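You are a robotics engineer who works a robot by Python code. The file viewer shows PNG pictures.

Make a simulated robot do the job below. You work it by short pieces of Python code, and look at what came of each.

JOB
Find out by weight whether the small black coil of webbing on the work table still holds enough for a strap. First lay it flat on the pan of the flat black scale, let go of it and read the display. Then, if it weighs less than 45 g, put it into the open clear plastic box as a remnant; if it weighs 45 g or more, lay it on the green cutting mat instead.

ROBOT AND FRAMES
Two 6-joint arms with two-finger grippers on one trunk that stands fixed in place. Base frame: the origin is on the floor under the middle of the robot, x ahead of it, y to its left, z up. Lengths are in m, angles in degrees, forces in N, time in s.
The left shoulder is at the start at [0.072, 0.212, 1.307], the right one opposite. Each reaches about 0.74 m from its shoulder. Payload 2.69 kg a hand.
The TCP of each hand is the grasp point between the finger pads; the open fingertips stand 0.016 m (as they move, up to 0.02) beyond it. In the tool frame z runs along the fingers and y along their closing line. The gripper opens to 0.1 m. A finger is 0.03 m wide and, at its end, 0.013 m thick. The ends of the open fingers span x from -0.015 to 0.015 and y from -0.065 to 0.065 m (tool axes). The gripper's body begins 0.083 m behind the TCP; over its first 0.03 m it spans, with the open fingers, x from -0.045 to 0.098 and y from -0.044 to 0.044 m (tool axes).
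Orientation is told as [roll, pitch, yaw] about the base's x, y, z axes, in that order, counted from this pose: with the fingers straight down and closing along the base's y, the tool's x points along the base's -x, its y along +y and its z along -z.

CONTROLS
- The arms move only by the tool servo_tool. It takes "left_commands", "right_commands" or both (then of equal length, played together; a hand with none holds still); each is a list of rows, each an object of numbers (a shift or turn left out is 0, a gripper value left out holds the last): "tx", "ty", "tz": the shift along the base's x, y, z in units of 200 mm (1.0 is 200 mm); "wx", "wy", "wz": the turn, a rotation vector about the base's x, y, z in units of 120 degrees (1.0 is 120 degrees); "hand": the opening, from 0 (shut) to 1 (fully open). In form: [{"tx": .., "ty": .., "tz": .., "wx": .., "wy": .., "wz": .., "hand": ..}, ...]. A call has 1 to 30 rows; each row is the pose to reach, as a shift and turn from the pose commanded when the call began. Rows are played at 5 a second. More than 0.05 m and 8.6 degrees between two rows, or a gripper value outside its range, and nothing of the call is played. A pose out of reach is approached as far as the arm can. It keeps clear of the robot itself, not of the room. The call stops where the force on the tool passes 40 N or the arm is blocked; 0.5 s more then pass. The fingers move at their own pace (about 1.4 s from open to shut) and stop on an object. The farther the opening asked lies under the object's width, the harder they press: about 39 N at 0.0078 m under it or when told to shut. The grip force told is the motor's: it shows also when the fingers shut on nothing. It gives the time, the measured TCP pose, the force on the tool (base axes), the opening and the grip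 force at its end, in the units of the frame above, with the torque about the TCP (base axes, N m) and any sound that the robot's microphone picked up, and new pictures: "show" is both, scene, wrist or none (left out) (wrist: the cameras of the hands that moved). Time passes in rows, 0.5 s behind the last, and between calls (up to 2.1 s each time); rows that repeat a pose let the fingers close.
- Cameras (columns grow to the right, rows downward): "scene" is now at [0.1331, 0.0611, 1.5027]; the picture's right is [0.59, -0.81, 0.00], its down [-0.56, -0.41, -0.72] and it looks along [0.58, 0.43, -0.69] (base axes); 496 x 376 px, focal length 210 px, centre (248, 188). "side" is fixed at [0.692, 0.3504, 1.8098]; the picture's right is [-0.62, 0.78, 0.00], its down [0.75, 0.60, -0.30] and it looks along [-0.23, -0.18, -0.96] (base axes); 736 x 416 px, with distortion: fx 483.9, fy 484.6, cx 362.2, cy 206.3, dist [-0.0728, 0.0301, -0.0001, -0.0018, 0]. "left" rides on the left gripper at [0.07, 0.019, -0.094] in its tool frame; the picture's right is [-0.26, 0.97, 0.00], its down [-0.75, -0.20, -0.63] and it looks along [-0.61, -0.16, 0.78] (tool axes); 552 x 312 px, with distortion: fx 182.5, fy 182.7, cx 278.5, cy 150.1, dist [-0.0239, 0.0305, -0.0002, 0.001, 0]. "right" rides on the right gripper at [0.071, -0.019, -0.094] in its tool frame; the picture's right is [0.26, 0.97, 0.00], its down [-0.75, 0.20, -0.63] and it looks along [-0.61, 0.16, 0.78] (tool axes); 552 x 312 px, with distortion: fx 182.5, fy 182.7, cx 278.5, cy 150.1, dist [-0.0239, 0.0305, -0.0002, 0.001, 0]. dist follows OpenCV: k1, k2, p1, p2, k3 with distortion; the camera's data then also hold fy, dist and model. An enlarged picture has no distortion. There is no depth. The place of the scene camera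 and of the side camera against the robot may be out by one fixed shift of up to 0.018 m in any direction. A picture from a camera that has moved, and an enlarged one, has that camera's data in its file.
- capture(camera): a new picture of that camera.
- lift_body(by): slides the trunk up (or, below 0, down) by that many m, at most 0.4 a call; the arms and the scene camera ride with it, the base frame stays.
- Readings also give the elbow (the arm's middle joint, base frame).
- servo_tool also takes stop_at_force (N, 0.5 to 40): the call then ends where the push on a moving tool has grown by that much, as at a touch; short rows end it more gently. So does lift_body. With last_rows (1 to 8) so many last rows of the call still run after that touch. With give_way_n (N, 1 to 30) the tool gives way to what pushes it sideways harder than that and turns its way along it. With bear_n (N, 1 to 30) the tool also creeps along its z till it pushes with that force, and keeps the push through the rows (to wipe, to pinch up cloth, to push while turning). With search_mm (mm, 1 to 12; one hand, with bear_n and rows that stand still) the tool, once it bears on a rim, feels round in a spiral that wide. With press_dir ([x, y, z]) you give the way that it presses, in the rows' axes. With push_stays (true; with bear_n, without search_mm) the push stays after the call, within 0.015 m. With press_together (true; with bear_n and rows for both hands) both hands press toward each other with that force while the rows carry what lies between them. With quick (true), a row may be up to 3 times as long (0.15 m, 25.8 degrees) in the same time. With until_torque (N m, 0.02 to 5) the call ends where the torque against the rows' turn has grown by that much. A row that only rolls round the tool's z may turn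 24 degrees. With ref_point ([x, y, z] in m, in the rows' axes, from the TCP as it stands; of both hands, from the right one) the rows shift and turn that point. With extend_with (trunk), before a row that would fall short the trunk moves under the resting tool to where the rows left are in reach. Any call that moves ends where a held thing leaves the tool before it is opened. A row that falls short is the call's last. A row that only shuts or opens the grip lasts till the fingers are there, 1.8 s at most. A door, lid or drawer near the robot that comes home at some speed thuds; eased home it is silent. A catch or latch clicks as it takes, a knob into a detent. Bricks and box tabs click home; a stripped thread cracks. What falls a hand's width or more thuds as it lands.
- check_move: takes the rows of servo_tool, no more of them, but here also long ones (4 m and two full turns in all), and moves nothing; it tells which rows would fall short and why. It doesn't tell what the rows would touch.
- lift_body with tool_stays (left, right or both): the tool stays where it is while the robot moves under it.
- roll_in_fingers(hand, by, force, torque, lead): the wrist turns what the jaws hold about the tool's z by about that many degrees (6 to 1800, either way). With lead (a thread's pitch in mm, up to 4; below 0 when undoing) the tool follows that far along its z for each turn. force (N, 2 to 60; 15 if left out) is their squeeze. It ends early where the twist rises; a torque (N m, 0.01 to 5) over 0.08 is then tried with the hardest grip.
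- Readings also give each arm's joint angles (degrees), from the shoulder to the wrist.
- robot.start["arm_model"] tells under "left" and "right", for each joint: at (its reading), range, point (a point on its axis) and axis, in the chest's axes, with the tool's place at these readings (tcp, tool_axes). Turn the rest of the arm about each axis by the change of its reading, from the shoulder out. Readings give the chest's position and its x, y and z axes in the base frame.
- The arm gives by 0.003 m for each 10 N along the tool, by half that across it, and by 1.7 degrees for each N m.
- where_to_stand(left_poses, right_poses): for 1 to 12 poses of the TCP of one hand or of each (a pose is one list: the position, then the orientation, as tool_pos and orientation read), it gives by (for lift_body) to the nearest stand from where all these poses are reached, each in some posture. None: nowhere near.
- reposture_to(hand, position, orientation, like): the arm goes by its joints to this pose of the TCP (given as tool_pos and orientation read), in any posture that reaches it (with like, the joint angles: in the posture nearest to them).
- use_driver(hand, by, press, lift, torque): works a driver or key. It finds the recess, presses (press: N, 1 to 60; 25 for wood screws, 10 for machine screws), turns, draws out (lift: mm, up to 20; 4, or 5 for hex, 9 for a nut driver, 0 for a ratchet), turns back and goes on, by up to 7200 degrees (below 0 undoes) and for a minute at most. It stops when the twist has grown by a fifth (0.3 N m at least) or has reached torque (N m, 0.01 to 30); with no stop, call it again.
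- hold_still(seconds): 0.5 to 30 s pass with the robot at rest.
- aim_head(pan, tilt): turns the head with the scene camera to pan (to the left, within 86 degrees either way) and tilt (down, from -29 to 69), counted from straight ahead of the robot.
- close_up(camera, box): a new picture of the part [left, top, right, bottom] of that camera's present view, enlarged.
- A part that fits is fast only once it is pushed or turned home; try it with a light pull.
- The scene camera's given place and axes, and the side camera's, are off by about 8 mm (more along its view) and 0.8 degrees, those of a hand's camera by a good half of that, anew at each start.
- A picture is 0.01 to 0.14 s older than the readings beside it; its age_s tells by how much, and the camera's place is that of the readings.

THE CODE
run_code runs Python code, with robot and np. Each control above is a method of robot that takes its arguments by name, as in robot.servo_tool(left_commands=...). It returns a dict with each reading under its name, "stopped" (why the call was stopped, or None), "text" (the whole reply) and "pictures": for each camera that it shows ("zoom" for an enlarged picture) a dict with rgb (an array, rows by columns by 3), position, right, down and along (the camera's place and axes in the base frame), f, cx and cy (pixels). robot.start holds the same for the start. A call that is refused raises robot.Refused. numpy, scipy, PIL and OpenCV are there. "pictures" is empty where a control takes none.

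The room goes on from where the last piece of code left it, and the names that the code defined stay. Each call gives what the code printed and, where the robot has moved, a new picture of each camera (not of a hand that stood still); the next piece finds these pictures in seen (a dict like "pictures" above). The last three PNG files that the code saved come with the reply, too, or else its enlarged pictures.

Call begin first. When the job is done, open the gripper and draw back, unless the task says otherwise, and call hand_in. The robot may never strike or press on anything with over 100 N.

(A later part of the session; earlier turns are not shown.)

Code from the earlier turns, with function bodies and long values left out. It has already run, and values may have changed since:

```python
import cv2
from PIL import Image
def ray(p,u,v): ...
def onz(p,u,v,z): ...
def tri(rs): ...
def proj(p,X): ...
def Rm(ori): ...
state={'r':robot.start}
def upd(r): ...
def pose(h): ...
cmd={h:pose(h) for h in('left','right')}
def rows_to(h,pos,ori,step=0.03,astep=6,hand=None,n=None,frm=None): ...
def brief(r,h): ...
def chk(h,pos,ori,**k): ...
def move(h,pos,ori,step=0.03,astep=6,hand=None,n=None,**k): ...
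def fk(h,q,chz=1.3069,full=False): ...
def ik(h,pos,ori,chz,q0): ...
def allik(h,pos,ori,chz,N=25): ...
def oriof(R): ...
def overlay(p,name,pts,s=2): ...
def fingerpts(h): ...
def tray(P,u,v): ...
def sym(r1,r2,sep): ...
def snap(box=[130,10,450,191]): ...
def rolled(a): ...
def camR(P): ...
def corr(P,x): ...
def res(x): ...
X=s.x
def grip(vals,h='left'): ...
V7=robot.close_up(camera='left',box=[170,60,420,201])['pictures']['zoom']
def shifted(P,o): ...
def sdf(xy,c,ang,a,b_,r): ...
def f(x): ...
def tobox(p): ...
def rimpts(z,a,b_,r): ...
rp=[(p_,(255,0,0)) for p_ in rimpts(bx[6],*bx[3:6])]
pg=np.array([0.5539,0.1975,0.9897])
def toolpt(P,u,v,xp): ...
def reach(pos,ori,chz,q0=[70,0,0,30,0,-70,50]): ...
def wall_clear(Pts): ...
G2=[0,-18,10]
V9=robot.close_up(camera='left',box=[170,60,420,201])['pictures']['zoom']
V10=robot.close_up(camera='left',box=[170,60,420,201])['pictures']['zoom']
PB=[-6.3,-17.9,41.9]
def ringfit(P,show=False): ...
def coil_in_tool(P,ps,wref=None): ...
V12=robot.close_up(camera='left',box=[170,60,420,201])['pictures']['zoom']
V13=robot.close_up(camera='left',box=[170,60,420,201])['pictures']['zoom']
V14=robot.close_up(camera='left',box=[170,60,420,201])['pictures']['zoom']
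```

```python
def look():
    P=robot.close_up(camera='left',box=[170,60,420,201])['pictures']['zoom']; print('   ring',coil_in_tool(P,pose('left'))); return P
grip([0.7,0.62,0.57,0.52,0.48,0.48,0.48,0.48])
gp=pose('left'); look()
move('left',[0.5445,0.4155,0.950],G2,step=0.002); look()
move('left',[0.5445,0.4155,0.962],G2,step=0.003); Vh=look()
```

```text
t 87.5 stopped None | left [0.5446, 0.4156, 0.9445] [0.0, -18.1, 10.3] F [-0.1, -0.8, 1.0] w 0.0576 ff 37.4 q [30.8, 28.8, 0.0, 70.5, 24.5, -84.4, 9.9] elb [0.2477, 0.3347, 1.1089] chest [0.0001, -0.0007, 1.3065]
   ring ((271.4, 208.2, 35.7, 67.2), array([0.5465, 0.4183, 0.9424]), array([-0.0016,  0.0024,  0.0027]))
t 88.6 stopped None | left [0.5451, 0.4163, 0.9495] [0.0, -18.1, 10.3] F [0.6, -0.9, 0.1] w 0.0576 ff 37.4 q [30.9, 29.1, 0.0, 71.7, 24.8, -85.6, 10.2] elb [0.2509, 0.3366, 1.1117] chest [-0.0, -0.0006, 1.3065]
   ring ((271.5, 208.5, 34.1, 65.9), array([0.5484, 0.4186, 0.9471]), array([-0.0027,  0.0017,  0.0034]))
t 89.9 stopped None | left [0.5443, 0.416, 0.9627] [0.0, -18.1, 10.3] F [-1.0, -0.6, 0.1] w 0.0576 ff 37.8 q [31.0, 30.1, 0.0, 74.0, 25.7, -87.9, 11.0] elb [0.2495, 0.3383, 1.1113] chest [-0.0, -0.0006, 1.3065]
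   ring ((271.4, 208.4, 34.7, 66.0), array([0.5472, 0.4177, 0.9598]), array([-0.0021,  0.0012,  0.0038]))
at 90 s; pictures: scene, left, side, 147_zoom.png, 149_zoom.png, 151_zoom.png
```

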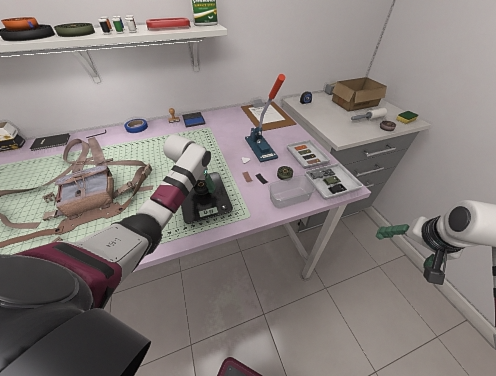

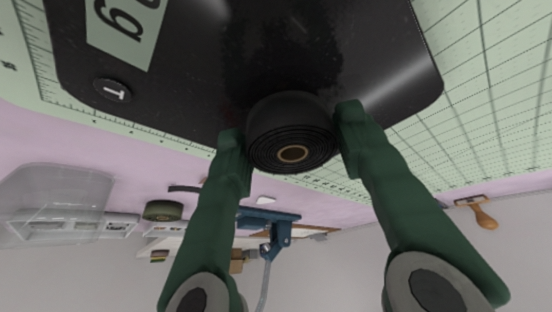

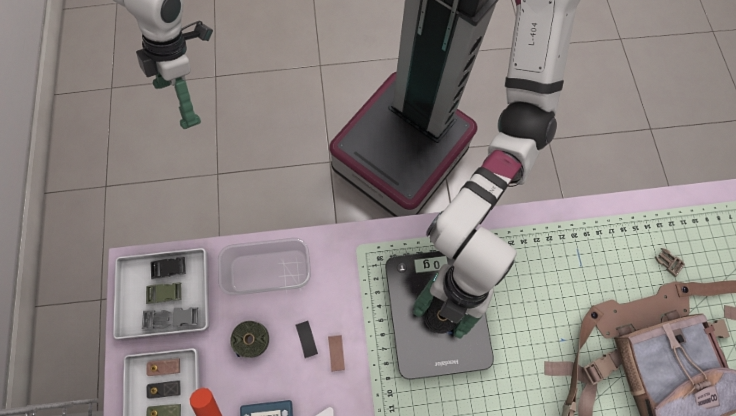

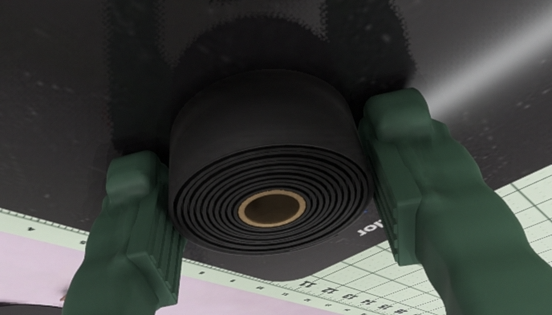

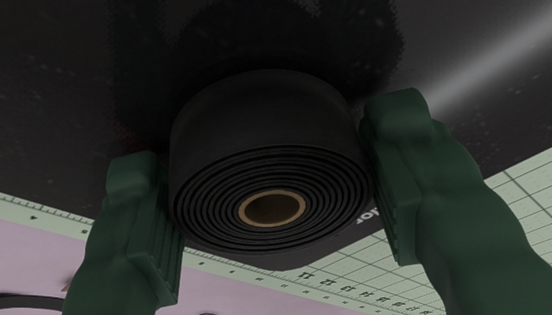

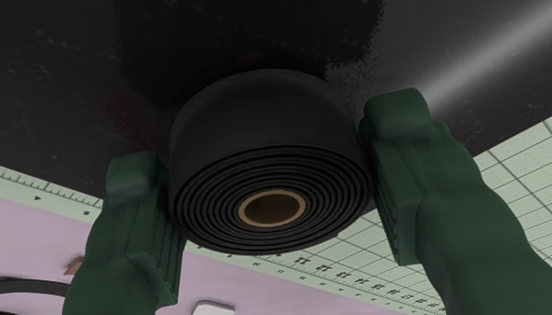

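```python
move('left',[0.545,0.41,0.975],G2,step=0.005)
W=[0.625,0.265,0.975];WO=[-3,-18,28]
for chz in (1.307,1.2,1.13): 
    for pos,ori in((W,WO),([0.64,0.22,0.995],[-3,-18,33])): print(chz,reach(pos,ori,chz))
r0=chk('left',W,WO,step=0.015)
if 'short' not in r0['text']:
    move('left',W,WO,step=0.012); look()
```

```text
t 90.8 stopped None | left [0.5451, 0.4109, 0.9754] [0.0, -18.2, 10.2] F [0.8, 0.6, -0.6] w 0.0576 ff 36.9 q [31.3, 30.2, 0.0, 76.7, 25.7, -90.7, 12.2] elb [0.2474, 0.3367, 1.1129] chest [0.0001, -0.0006, 1.3065]
1.307 (array([ 50.701 ,   9.0462,   0.    ,  50.515 ,   3.9377, -83.0727,  35.7926]), np.float64(1.2312777084688375e-08))
1.307 (array([ 57.8604,   4.3533,   0.    ,  42.0966,  -0.4279, -82.384 ,  44.8801]), np.float64(1.164829710376405e-10))
1.2 (array([  56.6436,   12.6022,    0.    ,   63.8599,    7.3532, -102.3595,   36.3133]), np.float64(4.928051066285576e-15))
1.2 (array([  64.0331,    7.4699,    0.    ,   54.7896,    2.7203, -101.1449,   44.0918]), np.float64(1.5040686405493287e-14))
1.13 (array([  63.7984,   15.4377,    0.    ,   65.6223,   10.2484, -111.2905,   36.8582]), np.float64(8.052593030188087e-10))
1.13 (array([  71.6541,   10.1418,    0.    ,   55.1245,    5.5335, -109.0434,   44.0364]), np.float64(2.2542987061937897e-15))
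every row is in reach
t 94.1 stopped None | left [0.6248, 0.2671, 0.9758] [-2.9, -17.9, 28.1] F [-0.4, 0.5, -0.8] w 0.0576 ff 37.0 q [50.6, 9.2, 0.0, 50.7, 4.0, -83.2, 35.8] elb [0.3223, 0.2194, 1.1475] chest [0.0002, -0.001, 1.3065]
   ring ((271.8, 208.4, 34.7, 66.5), array([0.6266, 0.2687, 0.9721]), array([-0.0012,  0.0008,  0.0042]))
at 94 s; pictures: scene, left, side, 156_zoom.png
```

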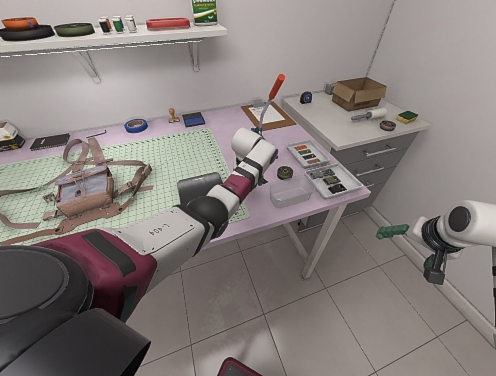

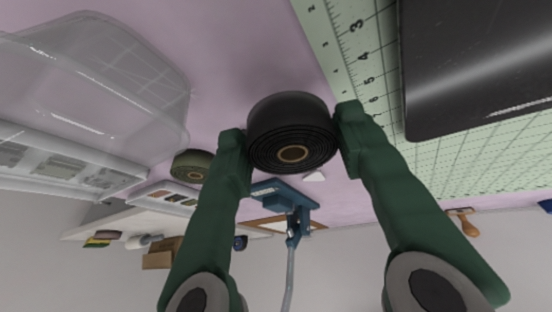

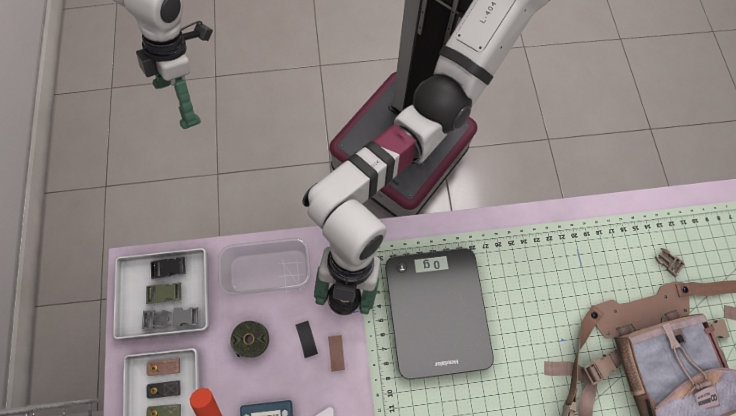

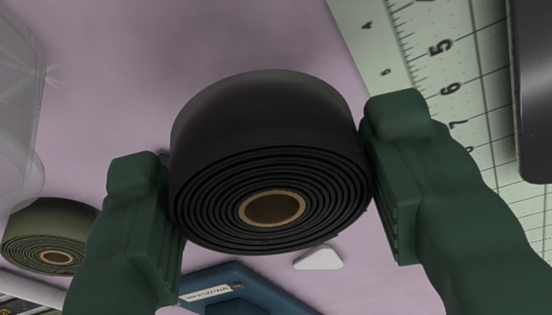

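```python
W2p=[0.645,0.25,1.0]
for chz in (1.307,1.2,1.13): print(reach(W2p,PB,chz))
r0=chk('left',W2p,PB)
if 'short' not in r0['text']:
    move('left',W2p,PB,step=0.006,astep=2.5)
    r=upd(robot.lift_body(by=-0.175,tool_stays='left')); brief(r,'left'); print(r['right_tool_pos'],r['right_force'])
    cmd['left']=pose('left'); cmd['right']=pose('right')
    look()
    chk('left',[0.6663,0.1253,1.0],PB); chk('left',[0.6663,0.1253,0.925],PB)
```

```text
(array([ 57.7931,   7.9924,   0.    ,  41.9791,   2.3212, -81.4429,  50.5945]), np.float64(1.1057855318743169e-10))
(array([ 63.9776,  11.3815,   0.    ,  54.2672,   5.416 , -99.9277,  50.1774]), np.float64(1.0388277479345072e-14))
(array([  71.6827,   14.042 ,    0.    ,   54.1079,    7.8805, -107.5229,   49.9839]), np.float64(5.497943710202051e-09))
every row is in reach
t 95.8 stopped None | left [0.6455, 0.2516, 1.0013] [-6.6, -17.9, 42.3] F [0.0, 0.2, -0.3] w 0.0576 ff 37.0 q [57.6, 8.2, 0.0, 42.4, 2.5, -81.5, 50.8] elb [0.3404, 0.2046, 1.1776] chest [0.0003, -0.0008, 1.3065]
t 99.0 stopped None | left [0.6458, 0.2519, 1.001] [-6.5, -17.9, 42.2] F [0.0, -0.1, -0.1] w 0.0576 ff 37.3 q [71.3, 14.1, 0.0, 54.1, 8.0, -107.1, 50.2] elb [0.371, 0.2117, 1.0774] chest [0.001, 0.0005, 1.1339]
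[0.5411, -0.2094, 0.8311] [-0.2, -0.1, 0.7]
   ring ((271.8, 208.3, 35.1, 66.2), array([0.6485, 0.2561, 0.9994]), array([-0.0041,  0.0016,  0.0028]))
every row is in reach
every row is in reach
at 99 s; pictures: scene, right, left, side, 161_zoom.png
```

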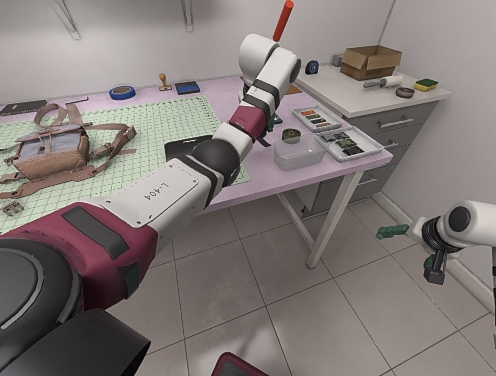

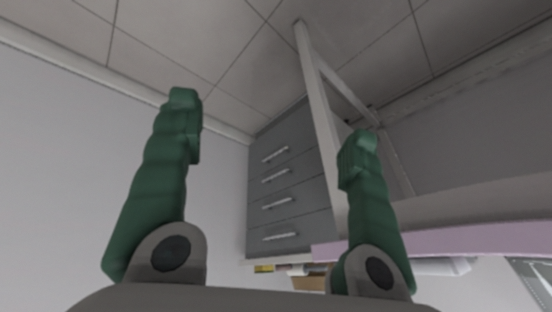

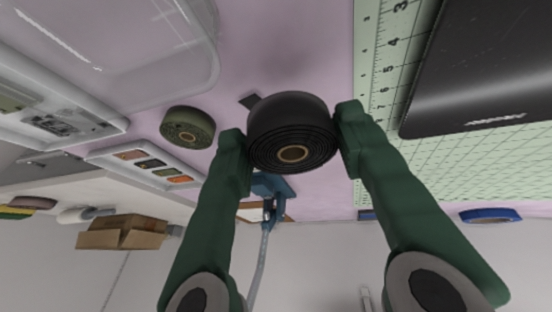

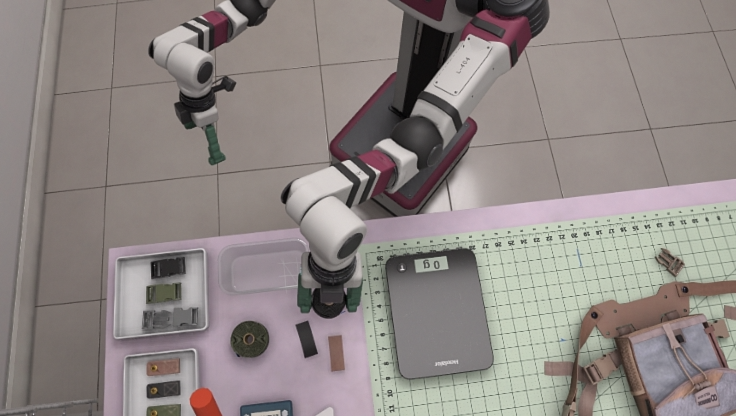

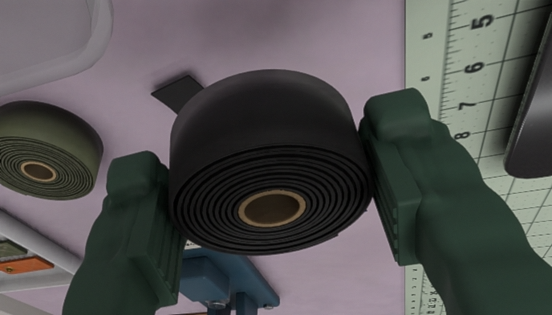

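```python
move('left',[0.6663,0.1253,1.0],PB,step=0.009)
upd(robot.hold_still(seconds=0.5)); brief(state['r'],'left')
H1=robot.close_up(camera='left',box=[110,0,470,203])['pictures']['zoom']
HS=robot.close_up(camera='side',box=[205,230,325,303])['pictures']['zoom']
HC=robot.close_up(camera='scene',box=[255,110,345,178])['pictures']['zoom']
overlay(corr(H1,X),'o1.png',rp+[(p_,(0,255,255)) for p_ in rimpts(0.899,.070,.034,.019)])
Image.fromarray(HS['rgb']).save('o2.png');Image.fromarray(HC['rgb']).save('o3.png')
```

```text
t 102.5 stopped None | left [0.6641, 0.1243, 0.9997] [-6.4, -18.0, 42.3] F [-0.2, -0.4, -0.3] w 0.0576 ff 36.9 q [87.5, 1.0, 0.0, 23.8, 3.5, -91.8, 60.6] elb [0.3642, 0.1288, 1.1413] chest [0.0011, 0.0003, 1.1339]
t 103.0 stopped None | left [0.6643, 0.1247, 0.9998] [-6.5, -18.0, 42.3] F [-0.5, -0.7, 0.8] w 0.0576 ff 37.7 q [87.5, 1.0, 0.0, 23.9, 3.6, -91.8, 60.6] elb [0.3642, 0.1288, 1.1413] chest [0.0011, 0.0003, 1.1339]
at 103 s; pictures: scene, left, side, o1.png, o2.png, o3.png
```

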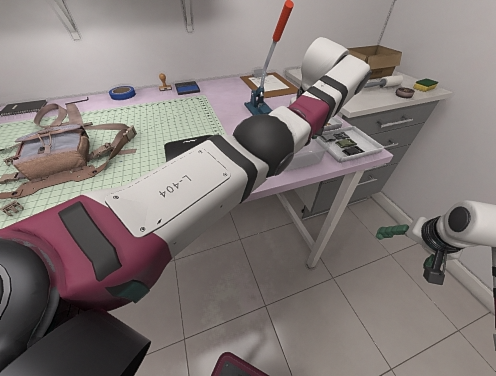

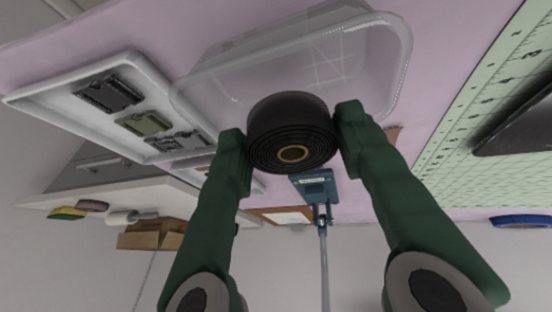

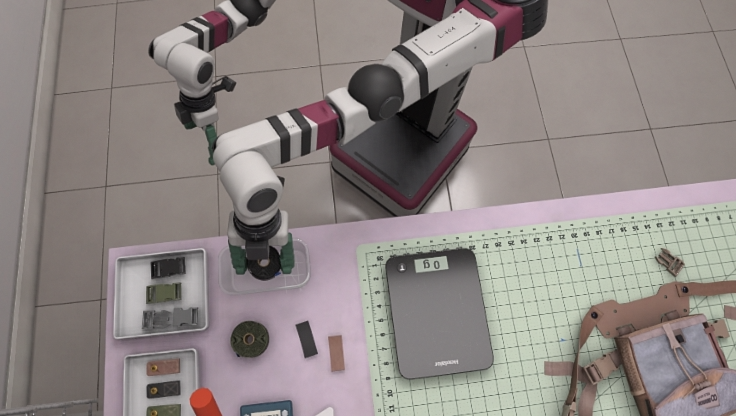

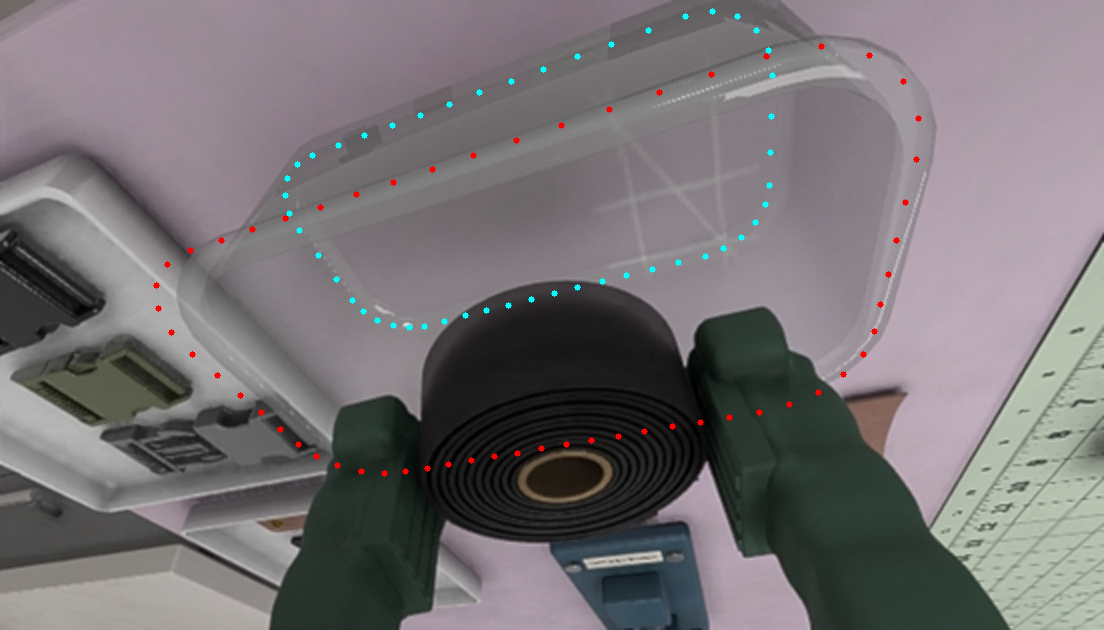

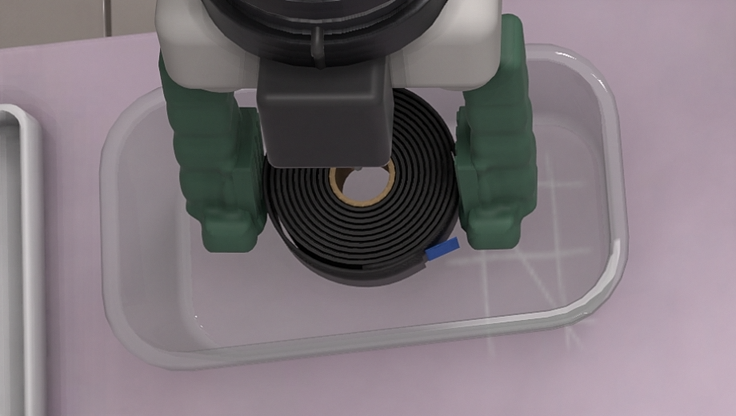

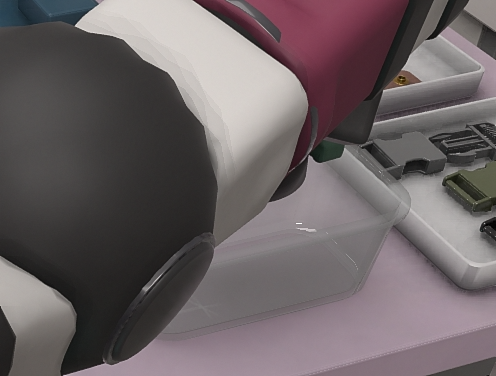

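```python
move('left',[0.6655,0.1262,0.96],PB,step=0.003,stop_at_force=2)
H1=robot.close_up(camera='left',box=[110,20,470,223])['pictures']['zoom']
HS=robot.close_up(camera='side',box=[205,230,325,303])['pictures']['zoom']
print(tobox(pose('left')[0]))
```

```text
t 106.2 stopped None | left [0.6654, 0.1257, 0.9599] [-6.0, -18.0, 41.9] F [0.0, -0.4, -0.2] w 0.0576 ff 37.1 q [83.2, -0.5, 0.0, 23.7, 1.5, -87.9, 61.1] elb [0.3666, 0.1252, 1.1197] chest [0.0012, 0.0004, 1.1339]
[-0.0122 -0.0036]
at 106 s; pictures: scene, left, side, 172_zoom.png, 173_zoom.png
```

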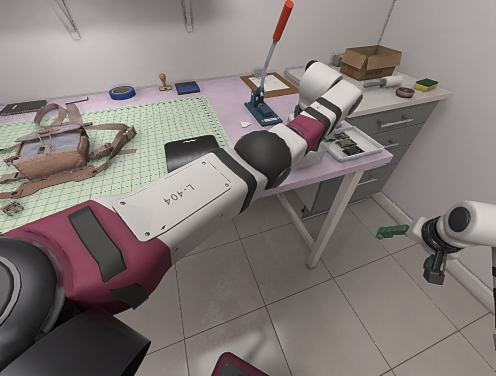

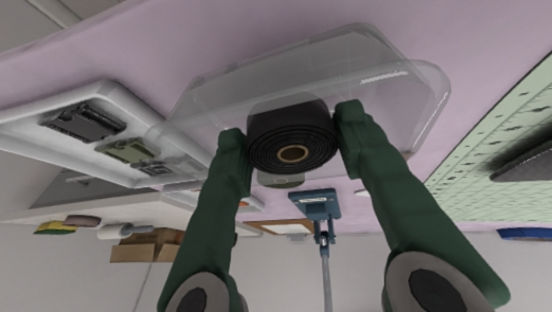

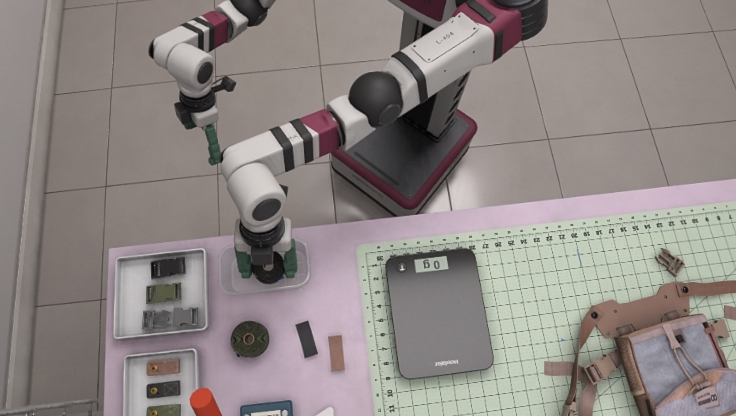

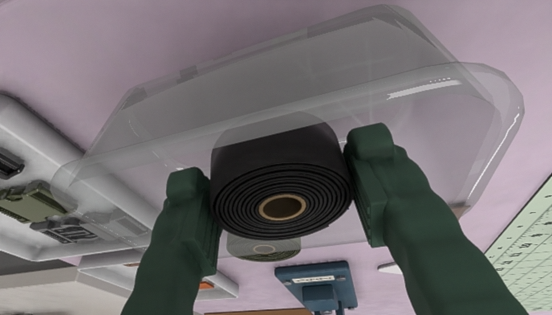

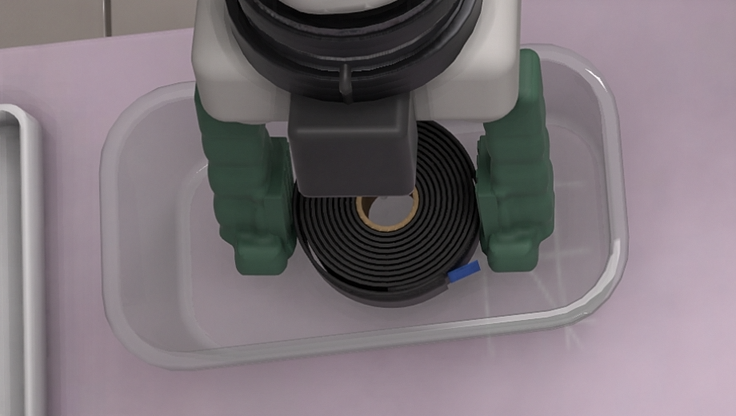

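```python
r=move('left',[0.6655,0.1258,0.939],PB,step=0.002,stop_at_force=2)
if r['stopped'] is None:
    r=move('left',[0.6655,0.1258,0.923],PB,n=24,stop_at_force=2)
H1=robot.close_up(camera='left',box=[110,20,470,223])['pictures']['zoom']
HS=robot.close_up(camera='side',box=[205,230,325,303])['pictures']['zoom']
```

```text
t 108.7 stopped None | left [0.6668, 0.1259, 0.938] [-6.0, -18.0, 41.9] F [-0.1, 0.2, 0.8] w 0.0576 ff 37.2 q [81.1, -1.1, 0.0, 23.4, 0.6, -85.5, 61.4] elb [0.3623, 0.1262, 1.1076] chest [0.0011, 0.0003, 1.1339]
!! time: 112.2
left_tool_pos: [0.6646, 0.1258, 0.9292]
left_orientation: [-6.0, -18.0, 41.9]
left_force: [1.0, -0.1, 0.9]
left_moment: [0.0, 0.01, -0.01]
left_width: 0.0576
left_finger_force: 37.4
left_joint angles: [80.2, -1.5, 0.0, 23.5, 0.2, -84.8, 61.6]
left_elbow: [0.3636, 0.1279, 1.103]
right_tool_pos: [0.541, -0.2094, 0.8306]
right_orientation: [8.2, -16.8, -17.1]
right_force: [-0.2, -0.4, -0.3]
right_moment: [0.01, 0.02, 0.01]
right_width: 0.1
right_finger_force: 0.1
right_joint angles: [34.8, 22.0, 0.0, 84.9, -155.9, 99.7, -154.9]
right_elbow: [0.2664, -0.2983, 0.9355]
left joints allow a turn about the tool's z of: [230.0, -110.0]
trunk travel left (down, up): [-0.692, 0.248]
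chest position: [0.0009, 0.0004, 1.1339]
chest axes: [[1.0, 0.0, -0.0001], [0.0, 1.0, 0.0001], [0.0001, -0.0001, 1.0]]
head pan, tilt: [25.0, 45.1]
stopped in row 15 (left hand): the force on the tool changed by as much as was asked; the commanded pose now lies on the row's line, as far along as the tool got
t 112.2 stopped stopped in row 15 (left hand): the force on the tool changed by as much as was asked; the commanded pose now lies on the row's line, as far along as the tool got | left [0.6646, 0.1258, 0.9292] [-6.0, -18.0, 41.9] F [1.0, -0.1, 0.9] w 0.0576 ff 37.4 q [80.2, -1.5, 0.0, 23.5, 0.2, -84.8, 61.6] elb [0.3636, 0.1279, 1.103] chest [0.0009, 0.0004, 1.1339]
at 112 s; pictures: scene, left, side, 177_zoom.png, 178_zoom.png
```

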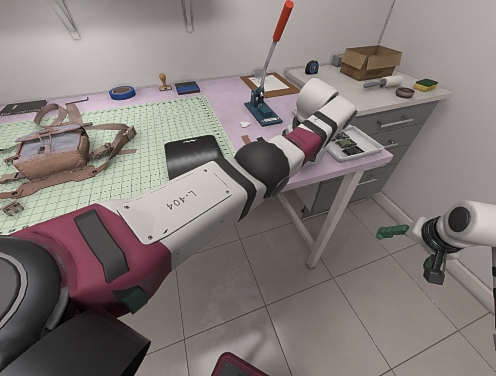

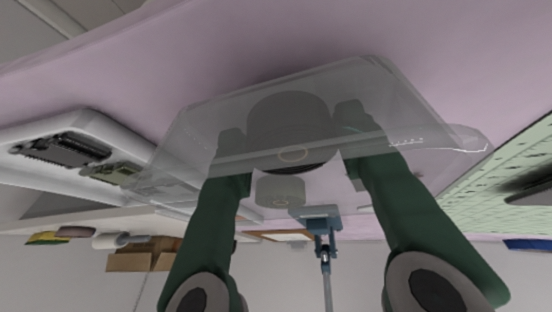

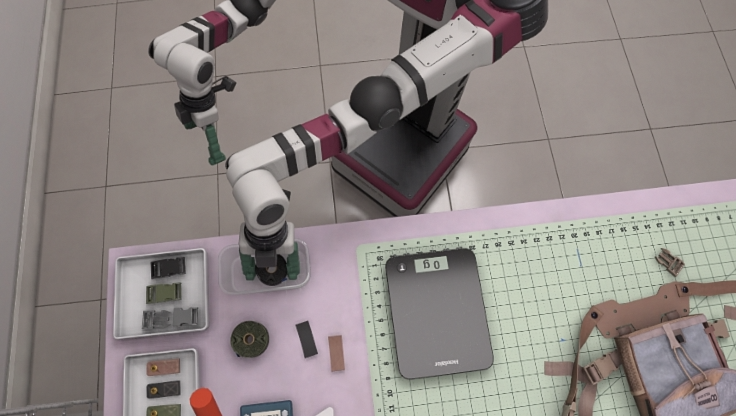

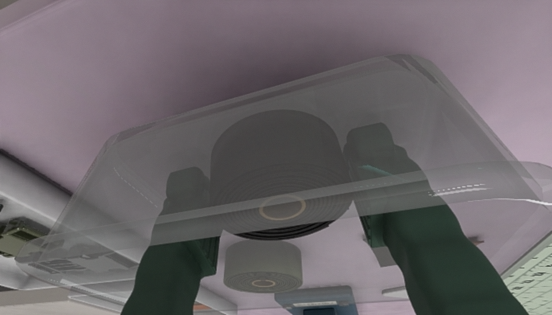

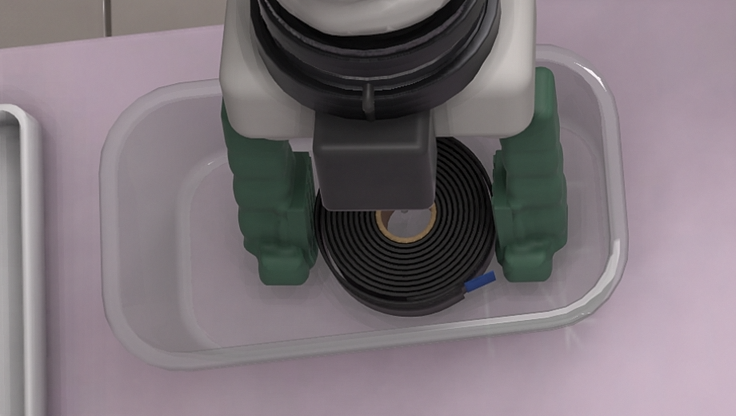

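```python
grip([0.55,0.6,0.64,0.68,0.68,0.68])
HS=robot.close_up(camera='side',box=[205,230,325,303])['pictures']['zoom']
H1=robot.close_up(camera='left',box=[110,20,470,223])['pictures']['zoom']
```

```text
t 113.8 stopped None | left [0.6634, 0.126, 0.9305] [-6.2, -17.9, 42.1] F [-0.6, -0.2, 0.7] w 0.0674 ff 0.1 q [80.3, -1.3, 0.0, 23.3, 0.5, -84.5, 61.5] elb [0.3624, 0.1269, 1.1029] chest [0.0011, 0.0004, 1.1339]
at 114 s; pictures: scene, left, side, 181_zoom.png, 182_zoom.png
```

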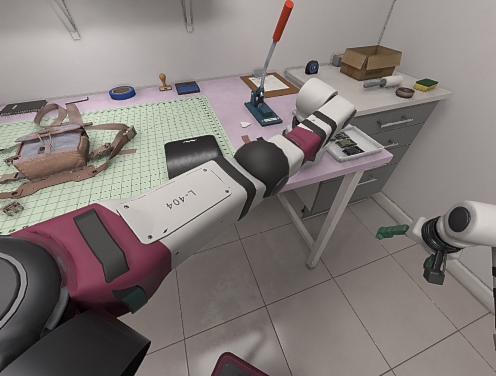

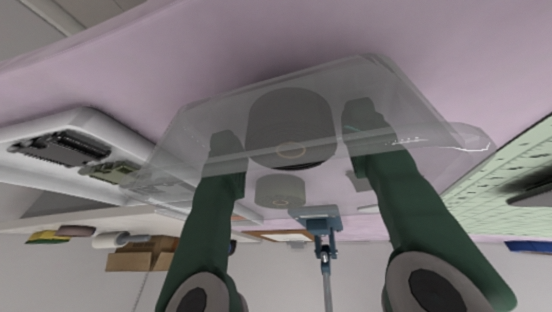

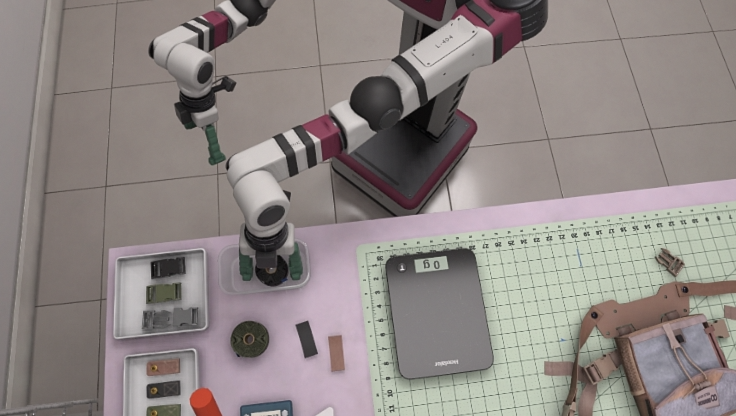

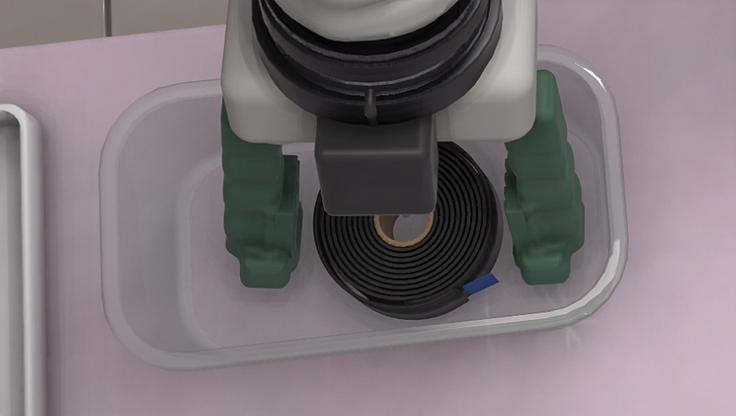

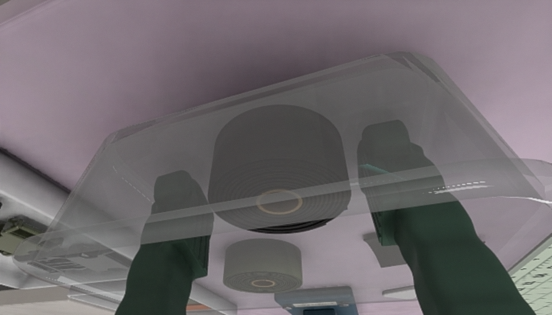

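```python
cmd['left']=pose('left')
r=move('left',[0.6635,0.1262,0.96],PB,step=0.003,stop_at_force=3)
if r['stopped'] is None:
    r=move('left',[0.6625,0.127,1.01],PB,step=0.008)
    H1=robot.close_up(camera='left',box=[110,0,470,203])['pictures']['zoom']
    r=upd(robot.lift_body(by=0.172)); brief(r,'left'); cmd['left']=pose('left');cmd['right']=pose('right')
    r0=chk('left',[0.52,0.19,1.17],[0,-48,10])
```

```text
t 116.2 stopped None | left [0.6652, 0.1259, 0.9601] [-6.2, -17.8, 41.6] F [0.3, 0.1, -0.3] w 0.0674 ff 0.1 q [82.2, -0.3, 0.0, 26.0, 1.7, -89.0, 60.4] elb [0.3619, 0.13, 1.1161] chest [0.001, 0.0005, 1.1339]
t 118.1 stopped None | left [0.6624, 0.1274, 1.0104] [-6.3, -17.8, 41.6] F [0.1, 0.1, 0.2] w 0.0674 ff 0.1 q [87.8, 1.5, 0.0, 25.8, 3.8, -94.1, 59.8] elb [0.3664, 0.1262, 1.1455] chest [0.001, 0.0006, 1.1339]
t 120.7 stopped None | left [0.665, 0.1265, 1.1815] [-6.2, -17.8, 41.6] F [-0.1, 0.5, -0.2] w 0.0674 ff 0.1 q [88.3, 1.5, 0.0, 24.4, 4.0, -93.1, 59.8] elb [0.3654, 0.1275, 1.3197] chest [0.0008, 0.0004, 1.3066]
left hand would fall short: row 7 (row 7: the arm would meet the robot's body; short by 0.008 m and 2.0 degrees; no clear posture reaches the last pose from here; it does with the tool turned by [-10.0, -2.0, -11.0] degrees about the base axes; with extend_with the robot looks for a place from which the rows are in reach)
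at 121 s; pictures: scene, right, left, side, 186_zoom.png
```

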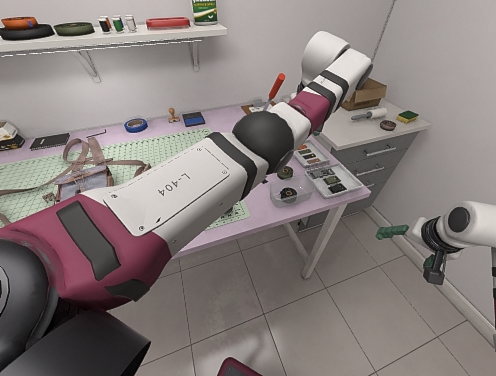

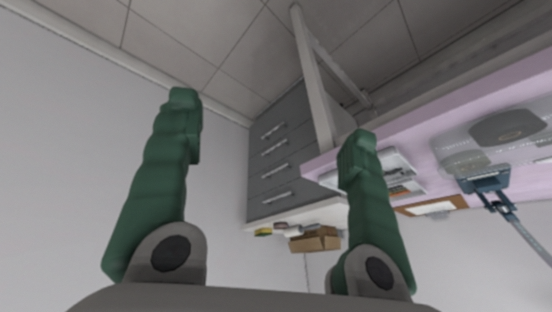

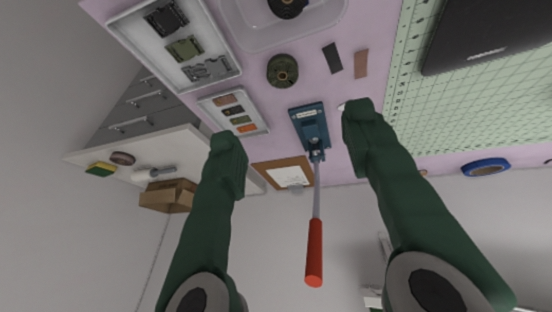

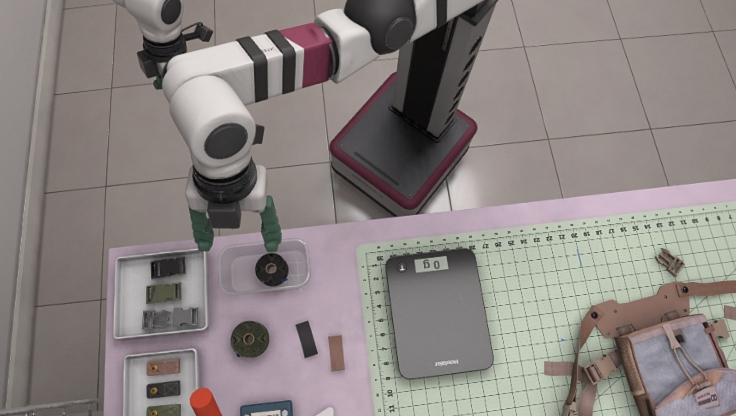

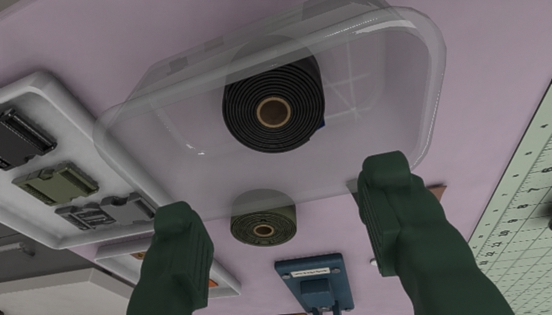

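```python
T=[0.56,0.30,1.18];TO=[0,-45,5]
r0=chk('left',T,TO,step=0.02)
if 'short' not in r0['text']:
    move('left',T,TO,step=0.02,astep=4,hand=1.0)
upd(robot.hold_still(seconds=2))
F1=robot.close_up(camera='side',box=[200,205,400,375])['pictures']['zoom']
F2=robot.close_up(camera='scene',box=[255,160,330,217])['pictures']['zoom']
```

```text
every row is in reach
t 123.5 stopped None | left [0.5595, 0.3, 1.1802] [0.0, -45.2, 4.8] F [-0.2, -0.4, 0.2] w 0.0997 ff 0.0 q [38.1, 23.3, 0.0, 117.1, 15.6, -108.8, 21.7] elb [0.2787, 0.3024, 1.1224] chest [0.0007, 0.0001, 1.3066]
at 126 s; pictures: scene, left, side, 193_zoom.png, 194_zoom.png
```

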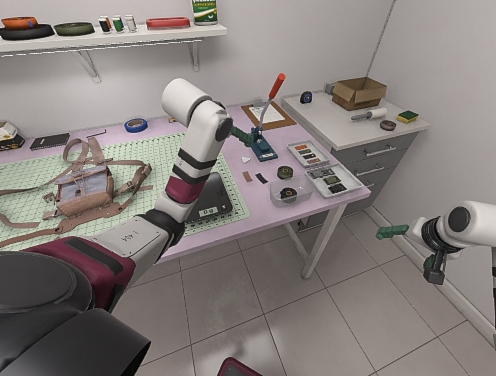

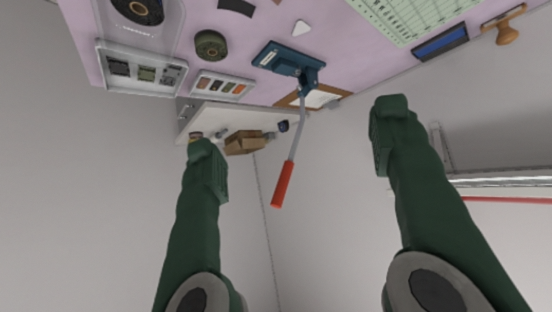

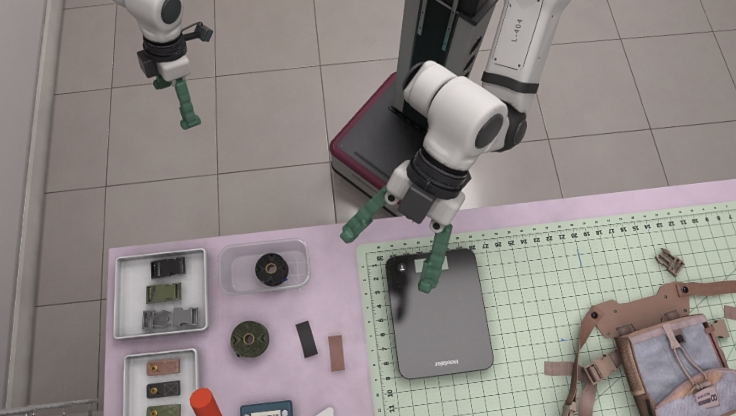

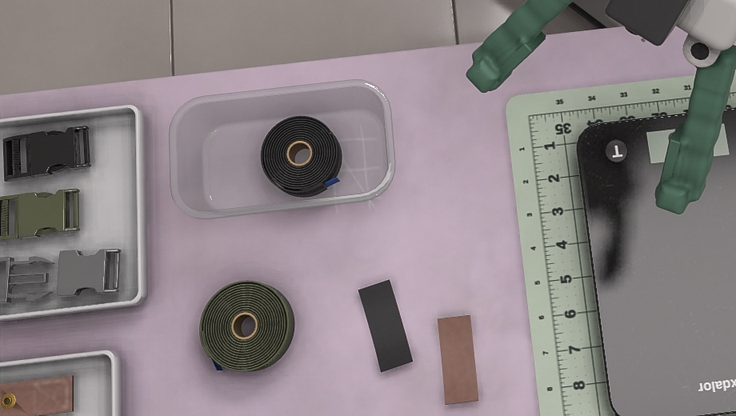

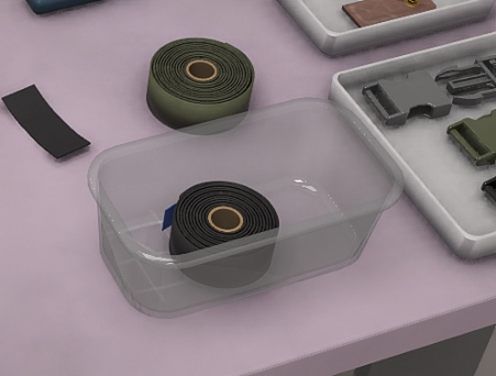

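Request:
hand_in()

```text
Handed in.
```

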